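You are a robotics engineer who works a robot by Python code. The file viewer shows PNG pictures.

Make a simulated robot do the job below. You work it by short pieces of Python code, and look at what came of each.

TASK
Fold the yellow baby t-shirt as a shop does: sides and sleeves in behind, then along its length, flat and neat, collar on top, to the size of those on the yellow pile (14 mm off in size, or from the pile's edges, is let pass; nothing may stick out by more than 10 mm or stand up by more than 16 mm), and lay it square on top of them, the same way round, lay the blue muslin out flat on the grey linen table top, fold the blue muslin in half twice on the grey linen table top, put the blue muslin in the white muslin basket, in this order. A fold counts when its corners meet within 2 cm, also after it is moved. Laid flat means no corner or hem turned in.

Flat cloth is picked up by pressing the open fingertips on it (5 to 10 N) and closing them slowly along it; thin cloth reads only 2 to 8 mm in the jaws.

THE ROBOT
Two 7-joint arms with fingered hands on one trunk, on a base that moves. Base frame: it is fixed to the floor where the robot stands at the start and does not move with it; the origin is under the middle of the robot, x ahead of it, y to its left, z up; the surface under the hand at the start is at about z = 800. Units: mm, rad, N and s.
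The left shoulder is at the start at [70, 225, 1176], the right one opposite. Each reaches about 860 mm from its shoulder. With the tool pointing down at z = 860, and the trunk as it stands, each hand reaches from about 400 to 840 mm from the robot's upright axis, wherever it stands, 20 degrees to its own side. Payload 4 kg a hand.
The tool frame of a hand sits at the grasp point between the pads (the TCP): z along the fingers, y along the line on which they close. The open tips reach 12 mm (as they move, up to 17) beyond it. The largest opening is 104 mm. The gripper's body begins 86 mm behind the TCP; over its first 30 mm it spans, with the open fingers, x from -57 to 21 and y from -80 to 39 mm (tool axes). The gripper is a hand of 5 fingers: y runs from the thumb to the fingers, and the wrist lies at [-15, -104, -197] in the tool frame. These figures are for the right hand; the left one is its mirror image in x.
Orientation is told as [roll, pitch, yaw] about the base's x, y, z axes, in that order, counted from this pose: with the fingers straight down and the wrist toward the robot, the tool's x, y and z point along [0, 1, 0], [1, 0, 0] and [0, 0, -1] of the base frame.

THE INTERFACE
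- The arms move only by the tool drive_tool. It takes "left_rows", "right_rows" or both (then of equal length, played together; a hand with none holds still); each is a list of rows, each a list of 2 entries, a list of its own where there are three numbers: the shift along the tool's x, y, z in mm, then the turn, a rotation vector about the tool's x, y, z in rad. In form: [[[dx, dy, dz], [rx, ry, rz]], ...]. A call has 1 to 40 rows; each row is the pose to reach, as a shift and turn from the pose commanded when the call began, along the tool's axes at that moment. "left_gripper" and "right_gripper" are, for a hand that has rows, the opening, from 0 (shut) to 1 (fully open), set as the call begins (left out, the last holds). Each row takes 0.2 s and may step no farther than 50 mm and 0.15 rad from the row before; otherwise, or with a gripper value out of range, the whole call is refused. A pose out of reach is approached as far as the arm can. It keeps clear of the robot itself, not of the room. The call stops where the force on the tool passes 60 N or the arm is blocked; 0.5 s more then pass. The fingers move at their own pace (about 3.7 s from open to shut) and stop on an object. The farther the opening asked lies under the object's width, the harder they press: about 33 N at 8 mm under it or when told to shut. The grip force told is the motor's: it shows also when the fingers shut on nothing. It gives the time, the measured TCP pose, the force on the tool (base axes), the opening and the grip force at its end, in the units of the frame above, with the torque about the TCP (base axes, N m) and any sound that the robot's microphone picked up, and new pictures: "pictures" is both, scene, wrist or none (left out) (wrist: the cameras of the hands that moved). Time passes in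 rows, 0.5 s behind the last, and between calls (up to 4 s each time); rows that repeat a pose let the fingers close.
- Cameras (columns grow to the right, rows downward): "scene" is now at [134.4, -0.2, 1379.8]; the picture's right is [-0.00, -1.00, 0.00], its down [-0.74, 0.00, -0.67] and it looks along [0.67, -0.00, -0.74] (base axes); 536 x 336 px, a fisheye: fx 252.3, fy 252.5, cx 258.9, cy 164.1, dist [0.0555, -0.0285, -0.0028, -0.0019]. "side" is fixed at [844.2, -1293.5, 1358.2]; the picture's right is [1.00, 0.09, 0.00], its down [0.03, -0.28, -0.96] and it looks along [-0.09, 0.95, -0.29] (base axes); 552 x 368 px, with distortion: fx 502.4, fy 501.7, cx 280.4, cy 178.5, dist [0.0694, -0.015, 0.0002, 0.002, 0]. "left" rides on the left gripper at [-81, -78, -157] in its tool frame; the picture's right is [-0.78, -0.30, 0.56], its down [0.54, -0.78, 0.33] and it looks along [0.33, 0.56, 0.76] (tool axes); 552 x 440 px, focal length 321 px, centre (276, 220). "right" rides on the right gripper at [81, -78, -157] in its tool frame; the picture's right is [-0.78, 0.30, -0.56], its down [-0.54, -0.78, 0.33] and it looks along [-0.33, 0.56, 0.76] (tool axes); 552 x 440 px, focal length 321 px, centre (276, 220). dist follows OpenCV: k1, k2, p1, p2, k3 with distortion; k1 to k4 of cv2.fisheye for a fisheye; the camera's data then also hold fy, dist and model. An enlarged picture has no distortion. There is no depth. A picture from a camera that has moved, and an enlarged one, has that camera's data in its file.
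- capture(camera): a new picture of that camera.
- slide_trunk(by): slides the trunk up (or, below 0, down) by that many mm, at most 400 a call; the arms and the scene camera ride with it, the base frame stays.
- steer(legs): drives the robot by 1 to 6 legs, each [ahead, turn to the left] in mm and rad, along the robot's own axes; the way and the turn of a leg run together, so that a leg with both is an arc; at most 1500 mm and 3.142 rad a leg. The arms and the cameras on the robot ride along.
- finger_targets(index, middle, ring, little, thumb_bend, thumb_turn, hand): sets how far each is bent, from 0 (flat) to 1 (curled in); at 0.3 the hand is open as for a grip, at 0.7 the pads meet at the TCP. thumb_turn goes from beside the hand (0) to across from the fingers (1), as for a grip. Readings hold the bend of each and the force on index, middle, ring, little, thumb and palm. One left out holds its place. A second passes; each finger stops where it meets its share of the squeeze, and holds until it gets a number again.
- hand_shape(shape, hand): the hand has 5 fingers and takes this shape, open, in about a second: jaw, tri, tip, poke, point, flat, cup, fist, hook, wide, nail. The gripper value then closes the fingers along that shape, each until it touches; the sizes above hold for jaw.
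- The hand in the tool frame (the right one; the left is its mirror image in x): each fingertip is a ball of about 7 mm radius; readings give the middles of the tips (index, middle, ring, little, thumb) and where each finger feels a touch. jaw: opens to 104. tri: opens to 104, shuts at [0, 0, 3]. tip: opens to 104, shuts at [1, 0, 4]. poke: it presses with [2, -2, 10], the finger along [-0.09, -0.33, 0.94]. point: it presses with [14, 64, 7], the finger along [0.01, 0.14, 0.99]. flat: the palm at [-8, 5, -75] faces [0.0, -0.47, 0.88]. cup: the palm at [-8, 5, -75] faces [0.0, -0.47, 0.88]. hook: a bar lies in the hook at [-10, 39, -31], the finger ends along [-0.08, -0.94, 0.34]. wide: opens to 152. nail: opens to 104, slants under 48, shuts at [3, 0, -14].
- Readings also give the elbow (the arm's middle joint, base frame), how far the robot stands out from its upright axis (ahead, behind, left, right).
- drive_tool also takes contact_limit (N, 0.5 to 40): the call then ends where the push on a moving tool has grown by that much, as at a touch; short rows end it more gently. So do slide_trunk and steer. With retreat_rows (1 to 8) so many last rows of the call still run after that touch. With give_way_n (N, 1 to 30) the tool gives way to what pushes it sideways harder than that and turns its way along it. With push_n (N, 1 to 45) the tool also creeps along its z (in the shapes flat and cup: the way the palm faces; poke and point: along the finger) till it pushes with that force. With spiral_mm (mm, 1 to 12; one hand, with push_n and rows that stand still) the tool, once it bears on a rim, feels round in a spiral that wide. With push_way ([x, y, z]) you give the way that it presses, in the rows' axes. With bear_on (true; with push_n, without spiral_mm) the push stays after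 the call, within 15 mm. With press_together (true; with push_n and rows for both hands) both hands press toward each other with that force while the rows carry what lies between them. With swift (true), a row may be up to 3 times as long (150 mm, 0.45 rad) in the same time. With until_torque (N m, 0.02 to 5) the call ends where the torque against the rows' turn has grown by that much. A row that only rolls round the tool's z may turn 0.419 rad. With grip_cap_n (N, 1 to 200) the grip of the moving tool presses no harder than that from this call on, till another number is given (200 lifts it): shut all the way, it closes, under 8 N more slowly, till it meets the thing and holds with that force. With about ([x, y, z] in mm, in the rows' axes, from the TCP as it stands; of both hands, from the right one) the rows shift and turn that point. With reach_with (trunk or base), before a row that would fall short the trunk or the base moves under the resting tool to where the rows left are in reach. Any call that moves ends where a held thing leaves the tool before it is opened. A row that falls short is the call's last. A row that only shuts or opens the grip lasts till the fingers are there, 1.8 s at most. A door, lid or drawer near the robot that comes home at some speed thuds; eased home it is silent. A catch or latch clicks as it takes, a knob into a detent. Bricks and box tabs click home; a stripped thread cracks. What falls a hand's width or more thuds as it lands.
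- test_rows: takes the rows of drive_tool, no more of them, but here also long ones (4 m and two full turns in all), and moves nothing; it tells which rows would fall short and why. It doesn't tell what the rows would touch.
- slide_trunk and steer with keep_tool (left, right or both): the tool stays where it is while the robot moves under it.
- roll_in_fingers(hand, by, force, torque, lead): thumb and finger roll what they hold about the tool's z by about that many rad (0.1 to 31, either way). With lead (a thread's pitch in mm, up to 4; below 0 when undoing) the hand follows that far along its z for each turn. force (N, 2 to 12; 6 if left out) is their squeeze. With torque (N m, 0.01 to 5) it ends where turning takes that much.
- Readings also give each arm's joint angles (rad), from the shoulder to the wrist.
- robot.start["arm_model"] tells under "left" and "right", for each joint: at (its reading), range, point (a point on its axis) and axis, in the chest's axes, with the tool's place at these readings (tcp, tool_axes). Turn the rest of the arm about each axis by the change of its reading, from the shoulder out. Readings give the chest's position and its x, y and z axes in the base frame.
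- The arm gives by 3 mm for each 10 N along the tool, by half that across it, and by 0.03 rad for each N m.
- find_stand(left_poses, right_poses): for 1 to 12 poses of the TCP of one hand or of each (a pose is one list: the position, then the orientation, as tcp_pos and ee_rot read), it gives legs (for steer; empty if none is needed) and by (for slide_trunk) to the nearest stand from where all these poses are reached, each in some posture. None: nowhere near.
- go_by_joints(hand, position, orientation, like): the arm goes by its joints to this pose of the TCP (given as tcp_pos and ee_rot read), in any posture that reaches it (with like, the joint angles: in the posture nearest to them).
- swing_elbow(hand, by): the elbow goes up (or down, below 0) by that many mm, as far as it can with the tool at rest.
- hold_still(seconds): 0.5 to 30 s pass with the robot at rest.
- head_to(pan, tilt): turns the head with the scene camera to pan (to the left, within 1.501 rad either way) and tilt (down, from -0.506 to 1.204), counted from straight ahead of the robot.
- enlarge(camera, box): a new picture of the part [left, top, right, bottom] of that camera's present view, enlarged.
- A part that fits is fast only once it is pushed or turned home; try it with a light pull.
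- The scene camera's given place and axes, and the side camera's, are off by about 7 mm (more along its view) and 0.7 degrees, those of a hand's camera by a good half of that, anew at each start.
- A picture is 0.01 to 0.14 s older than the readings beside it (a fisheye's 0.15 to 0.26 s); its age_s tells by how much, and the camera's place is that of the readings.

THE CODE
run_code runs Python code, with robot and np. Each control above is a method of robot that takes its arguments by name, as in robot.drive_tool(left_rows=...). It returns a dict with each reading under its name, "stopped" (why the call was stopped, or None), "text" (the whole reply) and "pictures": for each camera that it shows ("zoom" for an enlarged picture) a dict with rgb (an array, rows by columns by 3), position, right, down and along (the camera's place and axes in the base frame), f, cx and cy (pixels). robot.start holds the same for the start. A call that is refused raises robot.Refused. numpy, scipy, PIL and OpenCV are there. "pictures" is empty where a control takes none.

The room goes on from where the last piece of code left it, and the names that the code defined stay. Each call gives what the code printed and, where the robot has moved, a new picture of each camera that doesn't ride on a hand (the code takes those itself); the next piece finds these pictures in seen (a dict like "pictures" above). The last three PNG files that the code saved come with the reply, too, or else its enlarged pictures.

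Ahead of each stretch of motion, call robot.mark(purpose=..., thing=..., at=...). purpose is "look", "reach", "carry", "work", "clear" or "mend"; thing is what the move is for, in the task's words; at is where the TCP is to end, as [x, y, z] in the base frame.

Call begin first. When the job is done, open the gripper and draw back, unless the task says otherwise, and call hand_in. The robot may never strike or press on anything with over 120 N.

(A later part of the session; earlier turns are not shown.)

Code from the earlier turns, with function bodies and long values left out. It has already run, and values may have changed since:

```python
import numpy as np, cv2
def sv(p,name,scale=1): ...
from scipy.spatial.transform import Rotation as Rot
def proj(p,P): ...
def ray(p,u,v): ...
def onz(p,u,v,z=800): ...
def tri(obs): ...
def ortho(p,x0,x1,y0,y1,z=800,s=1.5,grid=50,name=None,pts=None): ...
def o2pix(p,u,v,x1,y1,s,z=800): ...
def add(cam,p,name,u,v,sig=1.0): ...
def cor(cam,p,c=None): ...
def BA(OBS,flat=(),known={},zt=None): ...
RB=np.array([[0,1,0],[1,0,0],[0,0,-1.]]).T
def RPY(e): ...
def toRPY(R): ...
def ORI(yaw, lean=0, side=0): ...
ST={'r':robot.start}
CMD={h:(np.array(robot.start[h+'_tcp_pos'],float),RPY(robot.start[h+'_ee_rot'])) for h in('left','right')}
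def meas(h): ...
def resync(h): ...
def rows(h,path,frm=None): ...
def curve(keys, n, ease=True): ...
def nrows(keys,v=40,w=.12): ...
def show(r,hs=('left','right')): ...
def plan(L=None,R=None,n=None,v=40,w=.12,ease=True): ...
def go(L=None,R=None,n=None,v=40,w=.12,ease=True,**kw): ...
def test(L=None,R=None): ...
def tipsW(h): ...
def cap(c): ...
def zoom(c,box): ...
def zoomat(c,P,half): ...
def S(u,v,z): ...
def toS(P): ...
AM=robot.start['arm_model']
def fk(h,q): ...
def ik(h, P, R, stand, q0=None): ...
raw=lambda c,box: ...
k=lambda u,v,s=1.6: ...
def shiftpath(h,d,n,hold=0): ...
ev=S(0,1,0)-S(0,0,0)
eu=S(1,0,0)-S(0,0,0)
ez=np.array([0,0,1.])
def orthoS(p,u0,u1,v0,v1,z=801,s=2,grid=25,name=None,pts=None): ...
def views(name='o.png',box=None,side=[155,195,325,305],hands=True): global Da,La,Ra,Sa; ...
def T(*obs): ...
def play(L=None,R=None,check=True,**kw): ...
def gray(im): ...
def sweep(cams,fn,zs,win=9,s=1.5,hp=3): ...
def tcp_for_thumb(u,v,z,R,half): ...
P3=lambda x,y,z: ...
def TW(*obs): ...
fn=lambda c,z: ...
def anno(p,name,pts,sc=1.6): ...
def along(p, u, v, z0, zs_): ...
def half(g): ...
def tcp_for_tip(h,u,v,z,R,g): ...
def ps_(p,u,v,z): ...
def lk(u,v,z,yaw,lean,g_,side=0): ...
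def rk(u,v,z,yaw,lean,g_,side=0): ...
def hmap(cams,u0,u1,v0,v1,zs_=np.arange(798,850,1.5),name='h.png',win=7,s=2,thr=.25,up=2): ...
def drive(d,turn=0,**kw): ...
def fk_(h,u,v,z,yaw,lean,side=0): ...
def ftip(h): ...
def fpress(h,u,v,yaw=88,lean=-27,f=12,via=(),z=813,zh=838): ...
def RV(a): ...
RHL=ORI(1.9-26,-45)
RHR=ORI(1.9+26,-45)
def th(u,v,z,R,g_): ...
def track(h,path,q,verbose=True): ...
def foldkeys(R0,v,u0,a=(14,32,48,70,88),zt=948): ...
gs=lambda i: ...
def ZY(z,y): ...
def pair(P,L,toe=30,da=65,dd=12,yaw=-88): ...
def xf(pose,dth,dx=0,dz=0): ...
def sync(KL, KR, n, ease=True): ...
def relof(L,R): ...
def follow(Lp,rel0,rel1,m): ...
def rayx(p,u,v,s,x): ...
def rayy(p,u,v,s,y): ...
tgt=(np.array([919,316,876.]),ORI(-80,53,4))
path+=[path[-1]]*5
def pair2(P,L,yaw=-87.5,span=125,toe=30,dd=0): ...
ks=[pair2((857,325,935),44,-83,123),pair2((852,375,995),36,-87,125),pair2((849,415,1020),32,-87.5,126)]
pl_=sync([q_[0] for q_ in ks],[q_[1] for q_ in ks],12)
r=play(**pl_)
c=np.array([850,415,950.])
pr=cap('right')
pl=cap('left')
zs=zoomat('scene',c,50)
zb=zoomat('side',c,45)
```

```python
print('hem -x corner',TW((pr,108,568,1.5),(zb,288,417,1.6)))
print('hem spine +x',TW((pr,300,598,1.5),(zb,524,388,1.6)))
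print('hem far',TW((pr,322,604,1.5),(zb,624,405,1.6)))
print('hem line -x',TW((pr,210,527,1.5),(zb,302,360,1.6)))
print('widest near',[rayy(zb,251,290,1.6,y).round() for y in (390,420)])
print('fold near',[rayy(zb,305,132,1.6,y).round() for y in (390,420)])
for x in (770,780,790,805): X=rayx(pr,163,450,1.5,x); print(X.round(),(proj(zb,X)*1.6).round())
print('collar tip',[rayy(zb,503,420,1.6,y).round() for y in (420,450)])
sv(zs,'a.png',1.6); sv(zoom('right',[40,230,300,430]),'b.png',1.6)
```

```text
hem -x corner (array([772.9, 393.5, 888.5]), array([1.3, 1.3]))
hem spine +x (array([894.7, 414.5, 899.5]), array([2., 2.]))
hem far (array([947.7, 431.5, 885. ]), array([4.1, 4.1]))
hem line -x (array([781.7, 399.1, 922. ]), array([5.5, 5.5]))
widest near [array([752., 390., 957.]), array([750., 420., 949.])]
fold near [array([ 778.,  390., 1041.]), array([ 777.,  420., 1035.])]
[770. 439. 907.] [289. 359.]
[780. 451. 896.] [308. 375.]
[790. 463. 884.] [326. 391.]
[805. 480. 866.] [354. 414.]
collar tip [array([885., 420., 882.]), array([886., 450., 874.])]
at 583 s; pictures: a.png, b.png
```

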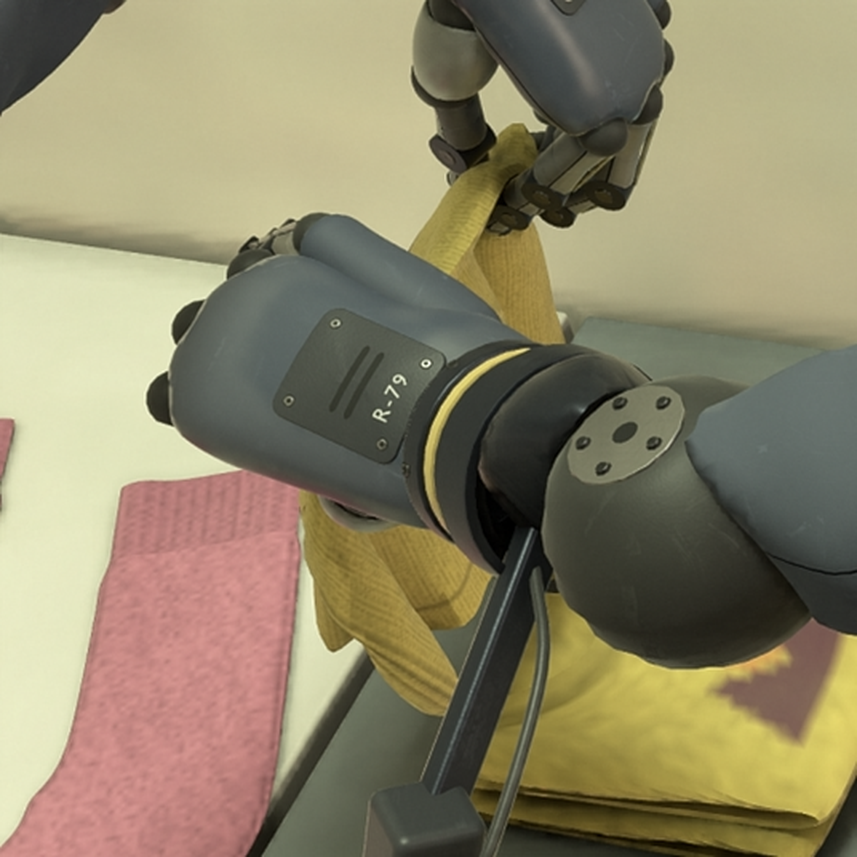

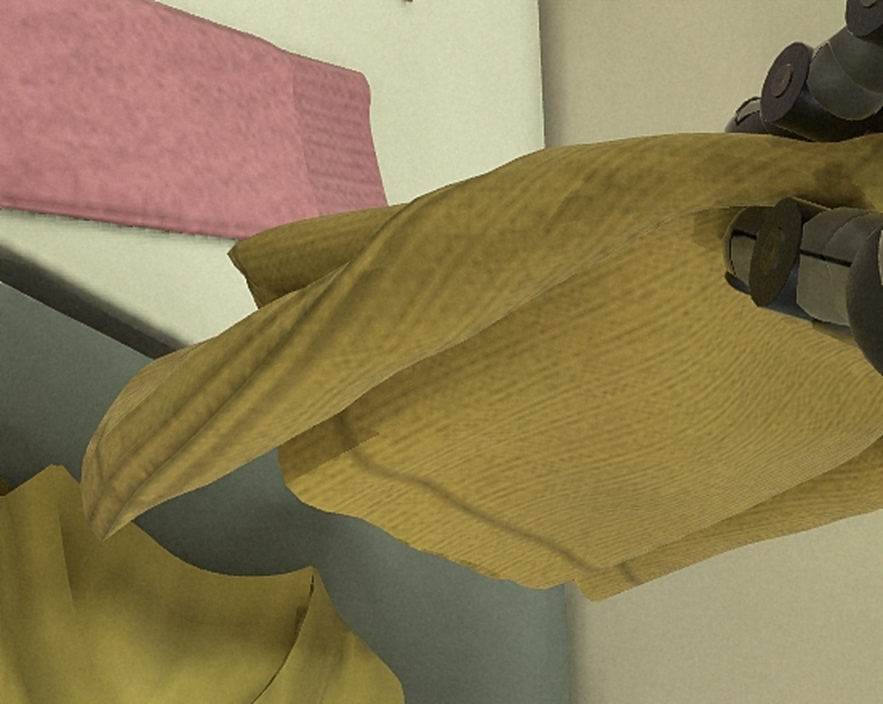

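```python
zb2=zoom('side',[292,124,366,174]); sv(zb2,'a.png',1.8)
zr=zoom('right',[110,300,330,430]); sv(zr,'b.png',1.8)
zl=zoom('left',[250,200,450,340]); sv(zl,'c.png',1.6)
```

```text
at 583 s; pictures: a.png, b.png, c.png
```

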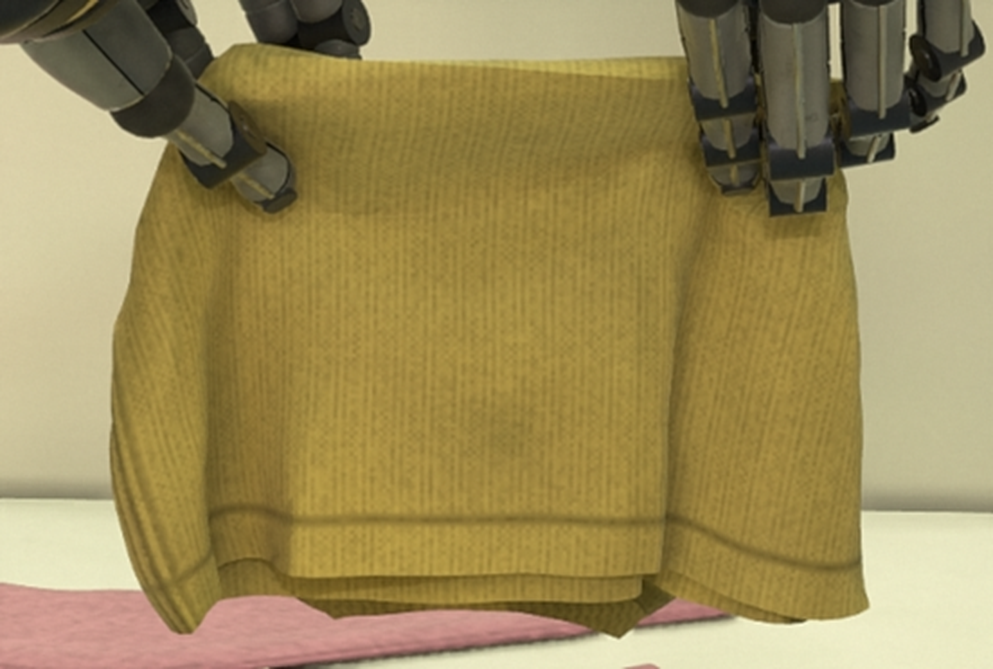

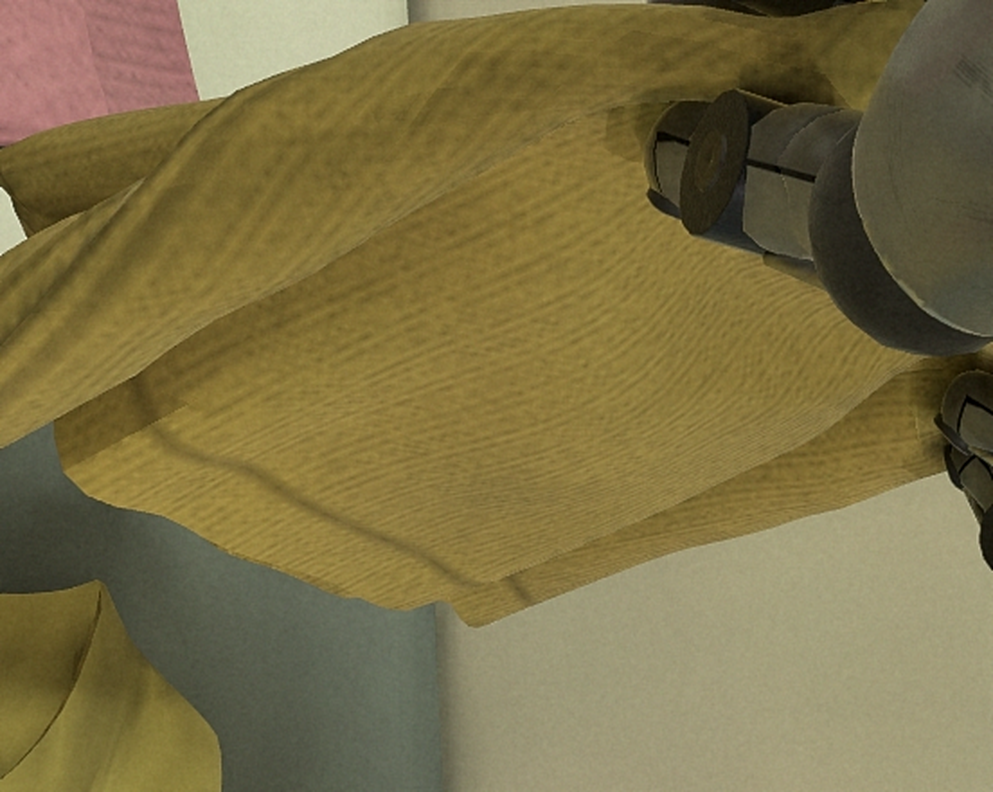

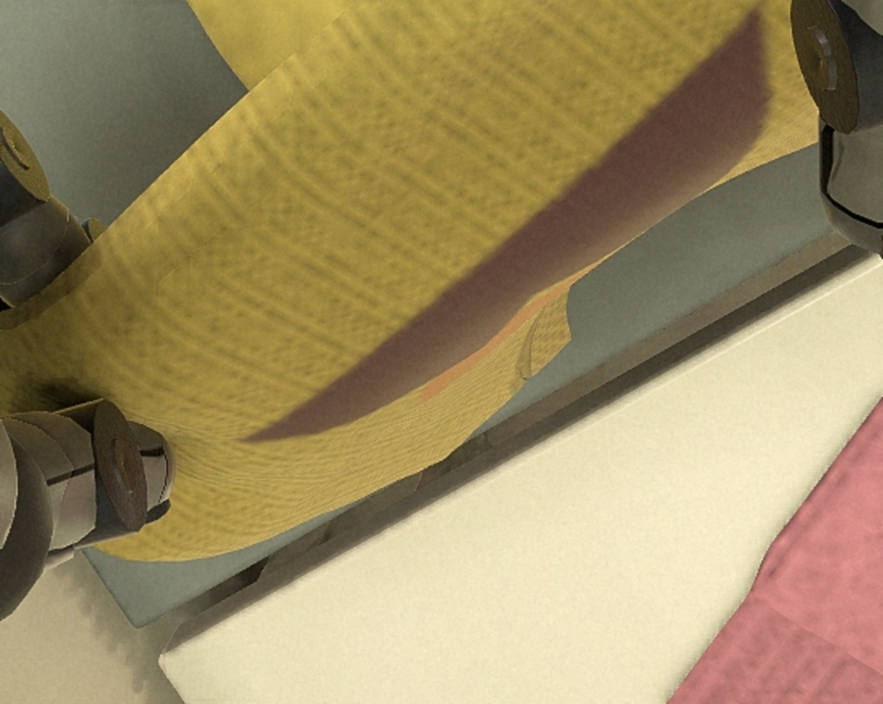

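```python
pS=cap('side'); sv(zoom('side',[0,150,240,368]),'a.png',1.5)
ps=cap('scene'); sv(ps,'b.png',2)
print(ST['r']['robot x, y, heading'],ST['r']['chest position'],ST['r']['trunk travel left (down, up)'],ST['r']['left_joint angles'],ST['r']['right_joint angles'])
for uv in [(118,215),(75,215),(118,300),(75,300)]:
    print(uv,[rayy(pS,*uv,1,y).round() for y in (-100,-50,0)])
```

```text
[313.1, 14.3, 0.233] [313.6, 13.0, 1254.2] [-751.0, 189.0] [1.405, 0.363, -1.154, 0.759, 1.285, -1.655, -1.459] [1.463, -0.094, -1.887, 1.384, -0.07, -0.529, 1.293]
(118, 215) [array([ 303., -100.,  891.]), array([281., -50., 872.]), array([258.,   0., 852.])]
(75, 215) [array([ 187., -100.,  887.]), array([160., -50., 867.]), array([133.,   0., 847.])]
(118, 300) [array([ 282., -100.,  641.]), array([259., -50., 611.]), array([235.,   0., 581.])]
(75, 300) [array([ 160., -100.,  635.]), array([131., -50., 605.]), array([103.,   0., 575.])]
at 583 s; pictures: a.png, b.png
```

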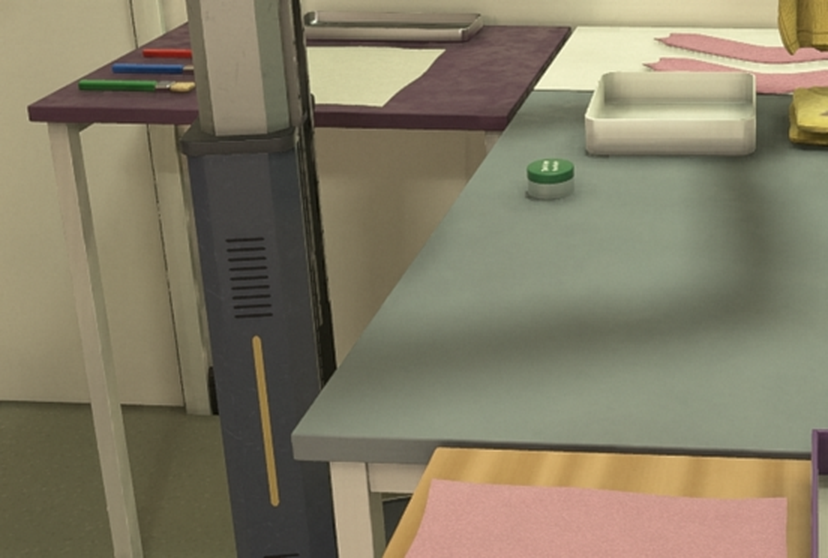

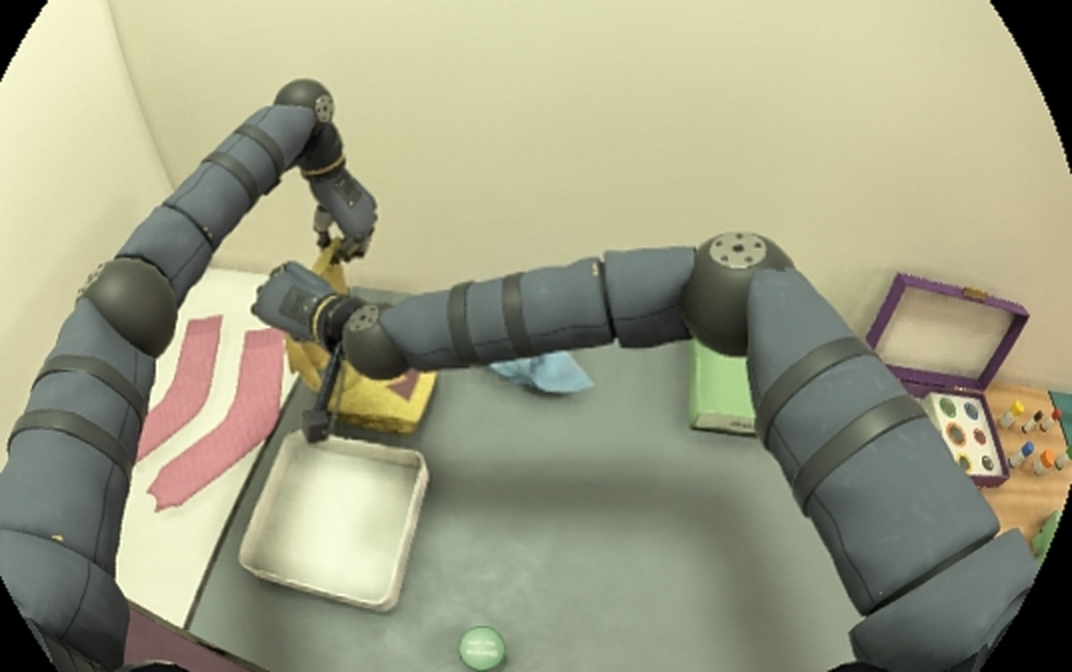

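```python
def xfb(pose,st,dz=0):
    bx,by,bh=ST['r']['robot x, y, heading']; B=np.array([bx,by,0.]); Rz=Rot.from_euler('z',bh-np.radians(st[2])).as_matrix()
    return (B+Rz@(pose[0]-np.array([st[0],st[1],dz])),Rz@pose[1])
def RZ(d): return Rot.from_euler('z',d,degrees=True).as_matrix()
def RYd(d): return Rot.from_euler('y',d,degrees=True).as_matrix()
def cpair(P,rot,tl,tr,yaw=92.5,span=118):
    # collar-end hold: P middle, rot = turn about the edge from the table-edge clamp (45 = hanging)
    Z=RZ(yaw); a=Z@[0,1,0]; P=np.array(P,float)
    return (P+a*span/2,Z@RYd(rot)@ORI(-tl,-45)),(P-a*span/2,Z@RYd(rot)@ORI(tr,-45))
lay=[((848,230,1030),45),((848,270,990),55),((848,330,930),70),((847,380,885),82),((846,398,866),88),((846,435,885),78)]
for st,dz in (((360,100,45),-40),((360,100,38),-40),((400,100,30),-40),((350,90,52),-40)):
  for tl,tr in ((35,10),(45,0)):
    out=[]
    for h,i in (('left',0),('right',1)):
        q0=np.array(AM[h]['at']); es=[]
        for P,rot in lay:
            p,R=cpair(P,rot,tl,tr)[i]; q0,e,_=ik(h,p,R,(st[0],st[1],np.radians(st[2]),1256+dz),q0); es.append(round(e))
        out.append((es,q0.round(2).tolist()))
    print(st,tl,tr,out)
```

```text
(360, 100, 45) 35 10 [([0, 0, 0, 0, 0, 0], [1.12, 0.41, -1.48, 1.69, 0.77, -1.04, 2.11]), ([0, 0, 0, 0, 0, 0], [1.38, 0.21, -1.57, 0.64, 1.68, -1.41, -0.46])]
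(360, 100, 45) 45 0 [([0, 0, 0, 0, 0, 0], [1.17, 0.47, -1.64, 1.75, 0.6, -0.8, 2.29]), ([0, 0, 0, 0, 0, 0], [1.41, 0.29, -1.64, 0.89, 1.54, -1.32, -0.22])]
(360, 100, 38) 35 10 [([0, 0, 0, 0, 0, 0], [1.14, 0.57, -1.51, 1.81, 0.74, -1.03, 2.22]), ([0, 0, 0, 0, 9, 6], [1.38, -0.16, -1.5, 0.13, 1.63, -1.45, -0.72])]
(360, 100, 38) 45 0 [([0, 0, 0, 0, 0, 0], [1.11, 0.64, -1.57, 1.86, 0.53, -0.85, 2.33]), ([0, 0, 0, 0, 0, 0], [1.38, 0.03, -1.53, 0.61, 1.45, -1.37, -0.37])]
(400, 100, 30) 35 10 [([0, 0, 0, 0, 0, 0], [1.35, 0.85, -1.84, 2.06, 0.65, -0.93, 2.54]), ([0, 0, 0, 0, 16, 12], [1.37, -0.35, -1.39, 0.13, 1.48, -1.44, -0.67])]
(400, 100, 30) 45 0 [([0, 0, 0, 0, 0, 0], [0.81, 0.91, -1.3, 2.1, 0.43, -0.93, 2.31]), ([0, 0, 0, 0, 0, 0], [1.35, -0.23, -1.45, 0.46, 1.35, -1.39, -0.4])]
(350, 90, 52) 35 10 [([5, 0, 0, 0, 0, 0], [1.28, 0.22, -1.67, 1.51, 0.92, -0.89, 2.08]), ([0, 0, 0, 0, 0, 0], [1.39, 0.42, -1.61, 0.78, 1.72, -1.38, -0.4])]
(350, 90, 52) 45 0 [([0, 0, 0, 0, 0, 0], [1.25, 0.29, -1.72, 1.57, 0.72, -0.7, 2.21]), ([0, 0, 0, 0, 0, 0], [1.37, 0.48, -1.55, 1.0, 1.47, -1.35, -0.18])]
at 583 s; pictures: none, as the robot has not moved
```

```python
for st,dz,tl,tr in (((360,100,45),-40,40,10),((360,100,45),-40,45,5),((360,100,48),0,35,12),((350,100,52),0,30,18)):
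    n0=cpair((st[0]+450*np.cos(np.radians(st[2])),st[1]+450*np.sin(np.radians(st[2])),1020),45,tl,tr,yaw=st[2])
    seq=[n0]+[cpair(P,rot,tl,tr) for P,rot in lay]
    t=robot.test_rows(left_rows=rows('left',[xfb(s[0],st,dz) for s in seq]),right_rows=rows('right',[xfb(s[1],st,dz) for s in seq]))
    print(st,tl,tr,[l[:190] for l in t['text'].split('\n') if 'fingertips' not in l])
```

```text
(360, 100, 45) 40 10 ['every row is in reach']
(360, 100, 45) 45 5 ['every row is in reach']
(360, 100, 48) 35 12 ['every row is in reach']
(350, 100, 52) 30 18 ["left hand would fall short: row 2 (row 2: the arm would meet the robot's body; short by 24.0 mm and 0.052 rad; another posture of the arm reaches the last pose; with reach_with the robot loo"]
at 583 s; pictures: scene, side
```

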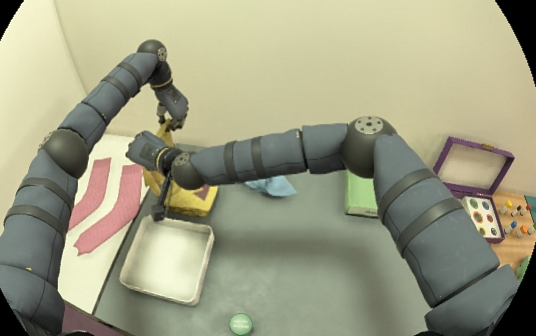

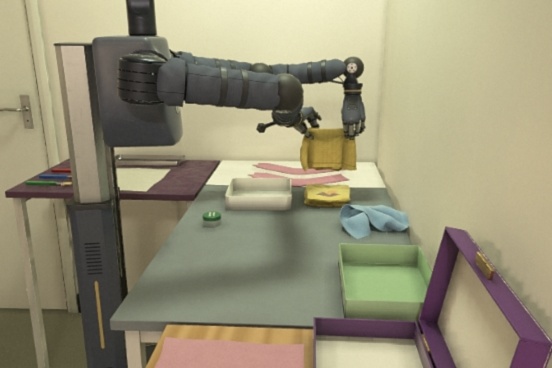

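```python
def pairS(u,v,z,L,yaw=1.9,span=126,toe=30): return pair2(S(u,v,z),L,yaw,span,toe)
st=(99,-10,0)
cur=[(xfb((meas(h)[0],meas(h)[1]),(313.1,14.3,13.35))) for h in ('left','right')]
for yw,toe in ((1.9,30),(1.9,15),(-15,30)):
    seq=[pair2((720,130,1020),15,-65,126,toe),pair2((715,-20,1010),0,-25,126,toe),pairS(250,35,975,-8,yw,126,toe),pairS(200,35,915,-28,yw,126,toe),pairS(145,35,860,-42,yw,126,toe),pairS(106,35,832,-46,yw,126,toe),pairS(60,35,850,-46,yw,126,toe)]
    t=robot.test_rows(left_rows=rows('left',[xfb(s[0],st) for s in seq]),right_rows=rows('right',[xfb(s[1],st) for s in seq]))
    print(yw,toe,[l[:230] for l in t['text'].split('\n') if 'fingertips' not in l])
```

```text
1.9 30 ['every row is in reach']
1.9 15 ['every row is in reach']
-15 30 ['every row is in reach']
at 583 s; pictures: scene, side
```

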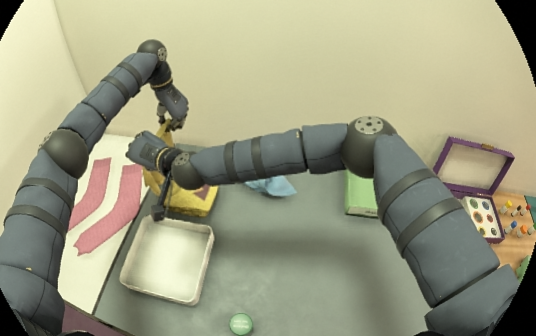

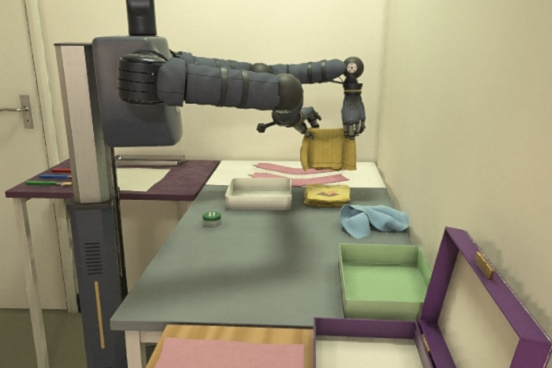

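```python
robot.mark(purpose='mend',thing='yellow baby t-shirt: back to the table to shut the side flaps that swung open',at=[float(x) for x in S(106,35,832)])
r=drive(-215,-0.233); show(r)
REL2=relof(*pair2((0,0,0),0,0,126,30))
ks=[pair2((720,130,1020),15,-62,126),pair2((716,-20,1008),0,-20,126),pairS(256,35,985,-6)]
Lp=curve([CMD['left']]+[q_[0] for q_ in ks],20); Rp=follow(Lp,relof(CMD['left'],CMD['right']),REL2,5)
r=play(Lp,Rp); show(r)
c=S(256,35,920)
sv(zoomat('scene',c,55),'a.png',1.5); sv(zoomat('side',c,50),'b.png',1.6); sv(cap('left'),'c.png',1.5)
```

```text
base [96.9, -9.3, -0.004] None
t 585.1 stopped None
  left [776.8, 243.1, 1018.7] [ 0.04  0.56 -1.8 ] F [1.5, -1.0, 1.4] w 0.0 g 20.2 ff [0.1, 0.1, 0.1, 0.1, 0.0, 0.1]
  right [653.0, 267.1, 1018.9] [-0.52 -0.56  1.38] F [1.3, -0.8, -0.1] w 0.0 g 19.8 ff [0.1, 0.0, 0.0, 0.2, 0.1, 0.1]
t 590.1 stopped None
  left [708.9, 2.9, 986.1] [ 0.04 -0.11 -0.02] F [1.0, -1.1, 0.8] w 0.0 g 20.3 ff [0.1, 0.0, 0.0, 0.0, 0.0, 0.0]
  right [712.3, -123.2, 985.9] [-0.52  0.1  -3.12] F [-1.2, 0.4, 0.2] w 0.0 g 20.0 ff [0.1, 0.0, 0.0, 0.0, 0.0, 0.0]
t 590.1 stopped None
  left [708.9, 2.9, 986.1] [ 0.04 -0.11 -0.02] F [1.0, -1.1, 0.8] w 0.0 g 20.3 ff [0.1, 0.0, 0.0, 0.0, 0.0, 0.0]
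  right [712.3, -123.2, 985.9] [-0.52  0.1  -3.12] F [-1.2, 0.4, 0.2] w 0.0 g 20.0 ff [0.1, 0.0, 0.0, 0.0, 0.0, 0.0]
at 592 s; pictures: scene, side, a.png, b.png, c.png
```

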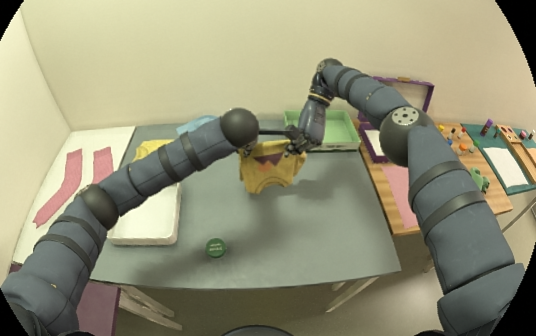

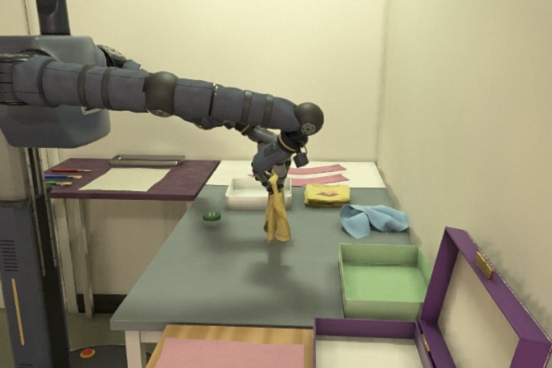

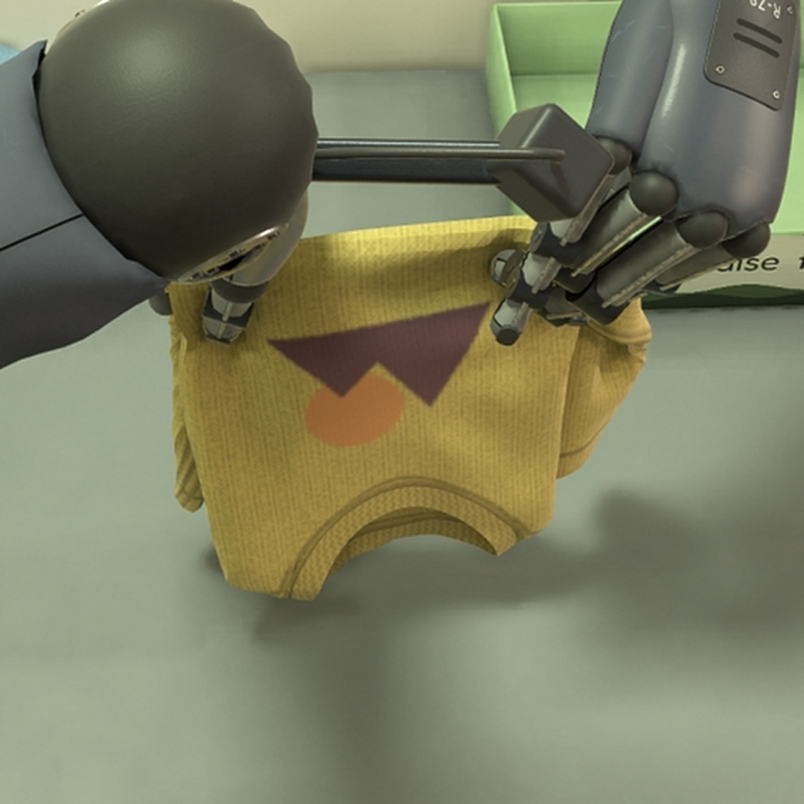

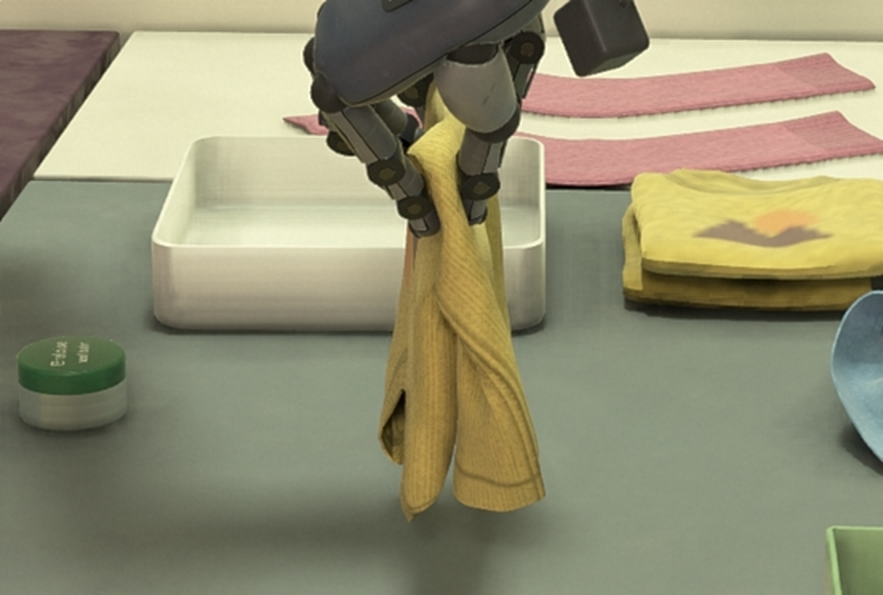

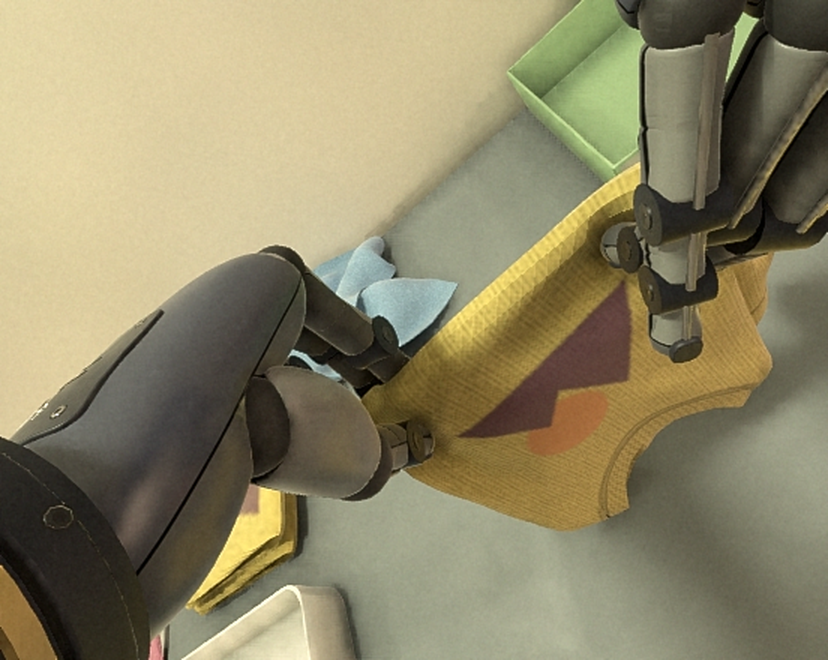

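```python
ks=[pairS(238,35,948,-16),pairS(195,35,900,-32),pairS(148,35,860,-43),pairS(108,35,836,-47)]
Lp=curve([CMD['left']]+[q_[0] for q_ in ks],13); Rp=follow(Lp,REL2,REL2,1)
r=play(Lp,Rp); show(r); print(tipsW('right').round(),tipsW('left').round())
c=S(180,35,820)
sv(zoomat('scene',c,55),'a.png',1.5); sv(zoomat('side',c,50),'b.png',1.6); sv(cap('left'),'c.png',1.5)
```

```text
t 594.7 stopped None
  left [560.2, -2.4, 836.8] [ 0.05 -0.82 -0.06] F [1.9, -2.9, 2.9] w 0.0 g 20.3 ff [0.0, 0.1, 0.0, 0.0, 0.0, 0.0]
  right [558.7, -127.4, 839.3] [-0.48  0.82 -3.12] F [-0.2, -1.0, -0.5] w 0.0 g 20.1 ff [0.0, 0.0, 0.0, 0.1, 0.0, 0.0]
t 594.7 stopped None
  left [560.2, -2.4, 836.8] [ 0.05 -0.82 -0.06] F [1.9, -2.9, 2.9] w 0.0 g 20.3 ff [0.0, 0.1, 0.0, 0.0, 0.0, 0.0]
  right [558.7, -127.4, 839.3] [-0.48  0.82 -3.12] F [-0.2, -1.0, -0.5] w 0.0 g 20.1 ff [0.0, 0.0, 0.0, 0.1, 0.0, 0.0]
[[ 562. -132.  832.]
 [ 557. -114.  840.]
 [ 550. -103.  847.]
 [ 508.  -96.  831.]
 [ 572. -127.  847.]] [[567. -10. 838.]
 [573.  10. 840.]
 [562.  26. 839.]
 [554.  40. 848.]
 [558.   3. 831.]]
at 595 s; pictures: scene, side, a.png, b.png, c.png
```

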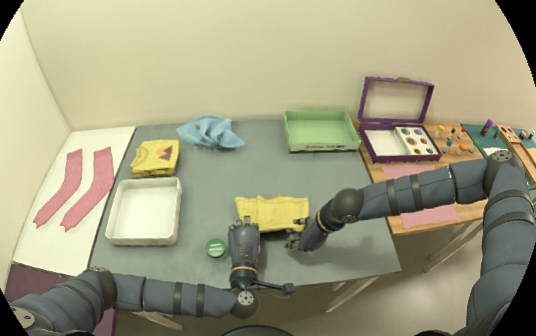

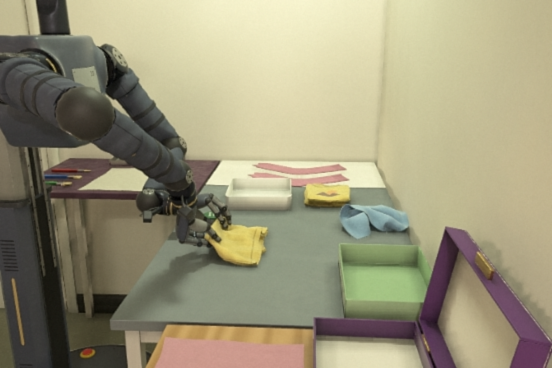

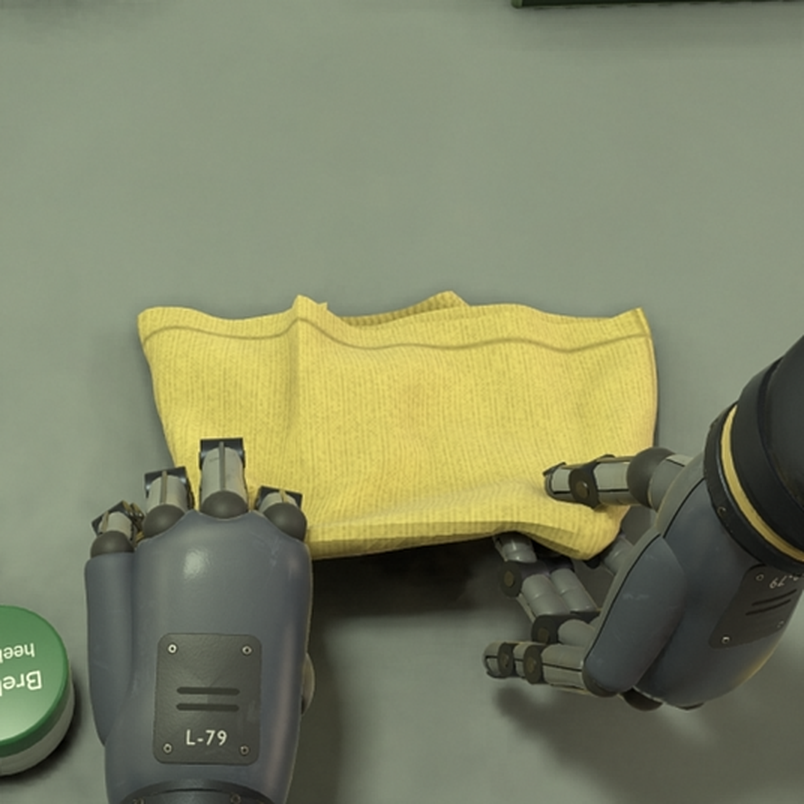

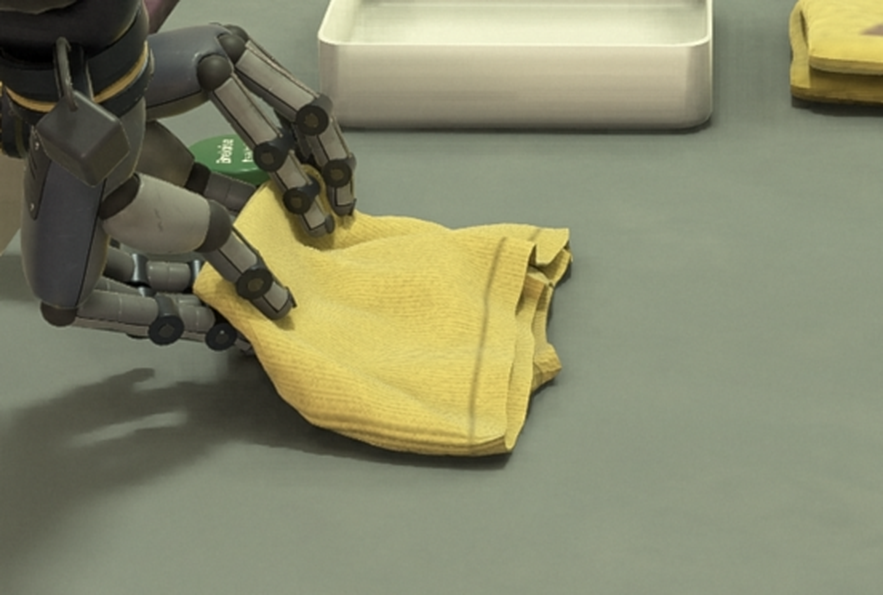

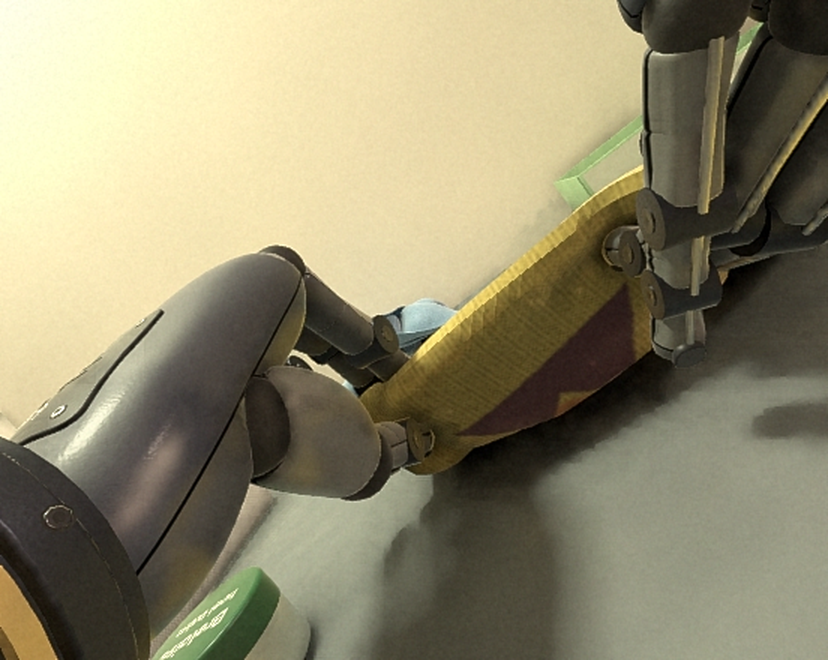

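```python
robot.mark(purpose='clear',thing='yellow baby t-shirt: let go of the fold',at=[float(x) for x in S(60,35,870)])
r=play(L=shiftpath('left',[-2,0,1],4),R=shiftpath('right',[-2,0,3],4),lg=0.2,rg=0.2); show(r)
(pl0,Rl0),(pr0,Rr0)=CMD['left'],CMD['right']
RLs=RV(78)@RHL; RRs=RV(78)@RHR
KL=[(pl0-40*eu+12*ez,Rl0),(pl0-45*eu+55*ez,RV(8)@Rl0),(S(170,100,915),RV(42)@ORI(-14,-45)),(S(272,92,868),RLs)]
KR=[(pr0-40*eu+12*ez,Rr0),(pr0-40*eu+60*ez-20*ev,ORI(165,30,15)),(S(160,-70,915),ORI(95,5,10)),(S(250,-40,895),ORI(45,15,-5)),(S(272,-22,868),RRs)]
pl_=plan(L=KL,R=KR,v=36,w=.115); print(len(pl_['L'])); test(**pl_)
```

```text
t 596.8 stopped None
  left [559.0, -2.4, 837.4] [ 0.05 -0.82 -0.06] F [2.1, -2.4, 2.2] w 20.6 g 0.1 ff [0.0, 0.1, 0.0, 0.1, 0.0, 0.0]
  right [557.9, -128.0, 842.7] [-0.48  0.82 -3.12] F [0.5, -1.6, 0.0] w 23.4 g 0.1 ff [0.0, 0.0, 0.0, 0.0, 0.0, 0.1]
t 596.8 stopped None
  left [559.0, -2.4, 837.4] [ 0.05 -0.82 -0.06] F [2.1, -2.4, 2.2] w 20.6 g 0.1 ff [0.0, 0.1, 0.0, 0.1, 0.0, 0.0]
  right [557.9, -128.0, 842.7] [-0.48  0.82 -3.12] F [0.5, -1.6, 0.0] w 23.4 g 0.1 ff [0.0, 0.0, 0.0, 0.0, 0.0, 0.1]
49
Traceback (most recent call last):
  File "code228", line 8, in <module>
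    pl_=plan(L=KL,R=KR,v=36,w=.115); print(len(pl_['L'])); test(**pl_)
                                                           ~~~~^^^^^^^
  File "code6", line 62, in test
    t=robot.test_rows(**a); print(t['text']); return t
Refused: the rows must be a list of 1 to 40 entries
at 597 s; pictures: scene, side
```

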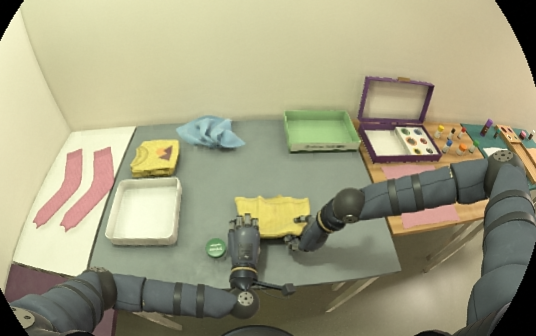

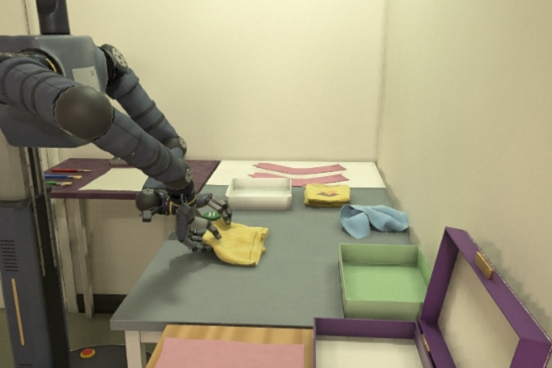

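```python
KL=[(pl0-40*eu+12*ez,Rl0),(pl0-35*eu+60*ez+10*ev,RV(12)@Rl0)]
KR=[(pr0-40*eu+12*ez,Rr0),(pr0-30*eu+62*ez-35*ev,ORI(160,32,18))]
r=go(L=KL,R=KR,n=8,lg=0.25,rg=0.25); show(r)
zs=zoomat('scene',S(170,35,815),55); orthoS(zs,40,300,-110,190,z=815,s=3,name='a.png')
zb=zoomat('side',S(200,35,815),36); sv(zb,'b.png',1.7)
```

```text
Traceback (most recent call last):
  File "code229", line 4, in <module>
    r=go(L=KL,R=KR,n=8,lg=0.25,rg=0.25); show(r)
  File "code6", line 57, in go
    def go(L=None,R=None,n=None,v=40,w=.12,ease=True,**kw): return play(**plan(L,R,n,v,w,ease),**kw)
                                                                   ~~~~^^^^^^^^^^^^^^^^^^^^^^^^^^^^^
  File "code36", line 12, in play
    r=_play(L,R,**kw)
  File "code6", line 43, in play
    r=robot.drive_tool(**a); ST['r']=r
Refused: row 3 steps farther than a row can; nothing moved
at 597 s; pictures: scene, side
```

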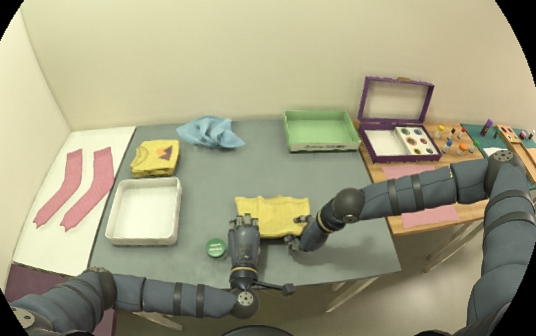

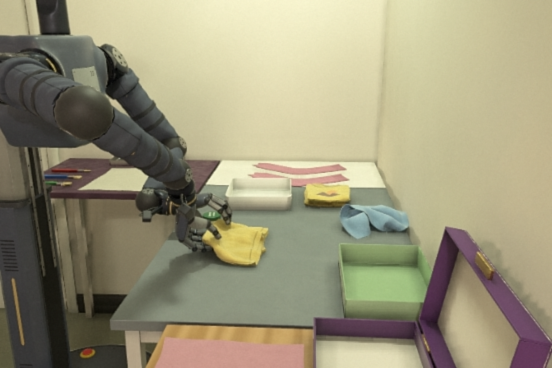

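```python
KR=[(pr0-40*eu+12*ez,Rr0),(pr0-30*eu+62*ez-35*ev,RZ(-18)@RV(12)@Rr0)]
r=go(L=KL,R=KR,n=9,lg=0.25,rg=0.25); show(r)
zs=zoomat('scene',S(170,35,815),55); orthoS(zs,40,300,-110,190,z=815,s=3,name='a.png')
zb=zoomat('side',S(200,35,815),36); sv(zb,'b.png',1.7)
```

```text
t 599.0 stopped None
  left [523.2, 6.4, 897.5] [ 0.03 -0.61 -0.04] F [0.5, -1.6, 0.8] w 24.5 g 0.1 ff [0.1, 0.1, 0.1, 0.1, 0.1, 0.0]
  right [528.9, -164.2, 904.7] [-0.48  0.61  2.85] F [-1.1, -0.9, -0.6] w 27.3 g 0.0 ff [0.0, 0.0, 0.1, 0.0, 0.1, 0.0]
t 599.0 stopped None
  left [523.2, 6.4, 897.5] [ 0.03 -0.61 -0.04] F [0.5, -1.6, 0.8] w 24.5 g 0.1 ff [0.1, 0.1, 0.1, 0.1, 0.1, 0.0]
  right [528.9, -164.2, 904.7] [-0.48  0.61  2.85] F [-1.1, -0.9, -0.6] w 27.3 g 0.0 ff [0.0, 0.0, 0.1, 0.0, 0.1, 0.0]
at 599 s; pictures: scene, side, a.png, b.png
```

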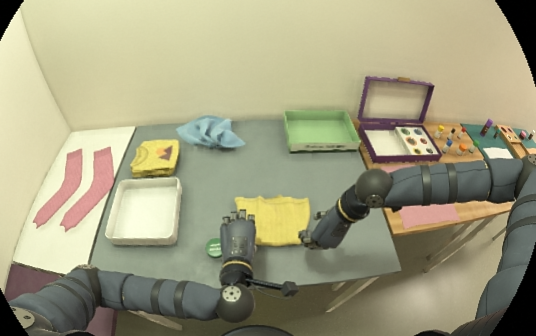

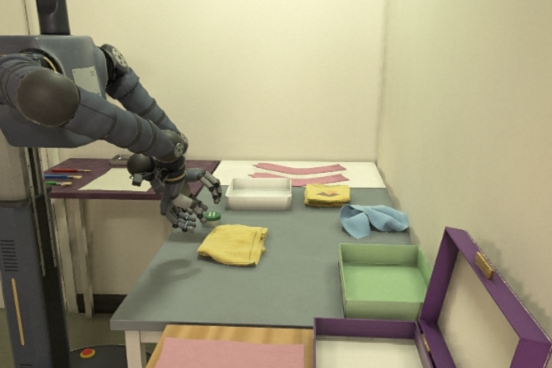

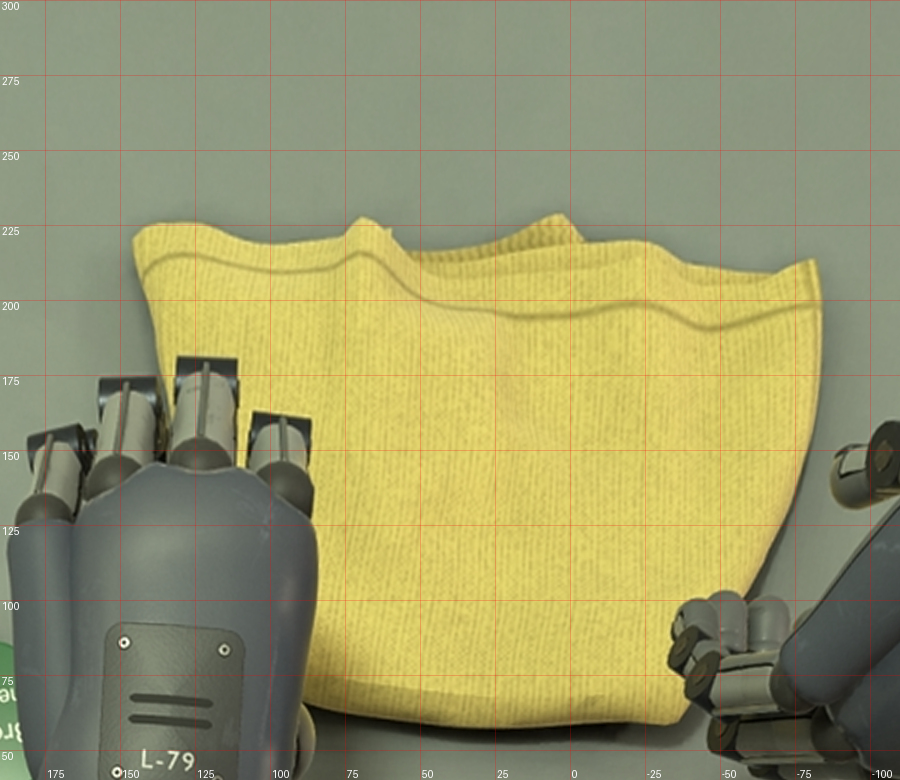

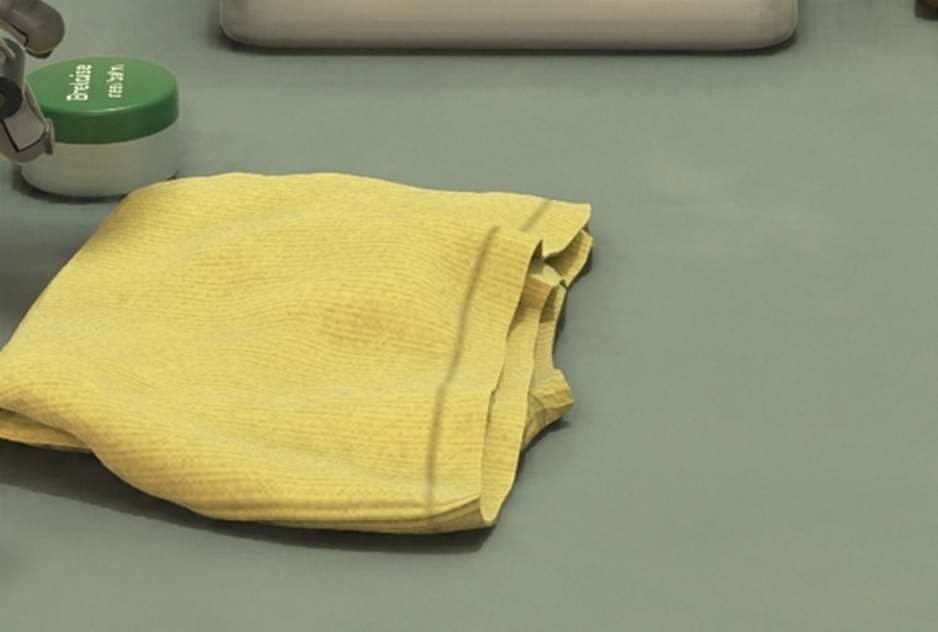

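```python
robot.mark(purpose='mend',thing='yellow baby t-shirt: hem edge, to open the length fold',at=[float(x) for x in S(200,31,825)])
RLs=RV(80)@RHL; RRs=RV(80)@RHR
KL=[(S(170,105,915),RV(42)@ORI(-14,-45)),(S(245,100,862),RLs)]
KR=[(S(140,-85,925),RZ(105)@ORI(0,12,-18)),(S(215,-65,900),RZ(50)@ORI(0,15,5)),(S(238,-42,862),RRs)]
pl_=plan(L=KL,R=KR,v=40,w=.12); print(len(pl_['L'])); test(**pl_)
print(Rot.from_matrix(RRs@RB.T).as_euler('xyz',degrees=True))
```

```text
34
every row is in reach
left fingertips at the last pose, as now bent (base frame): [[711.0, -8.0, 852.0], [712.0, 7.0, 845.0], [715.0, 24.0, 841.0], [724.0, 40.0, 843.0], [678.0, 9.0, 871.0]]
right fingertips at the last pose, as now bent (base frame): [[708.0, -124.0, 852.0], [710.0, -139.0, 845.0], [715.0, -155.0, 840.0], [724.0, -172.0, 842.0], [677.0, -144.0, 871.0]]
[29.96917437 30.20532236 22.91871818]
at 599 s; pictures: scene, side
```

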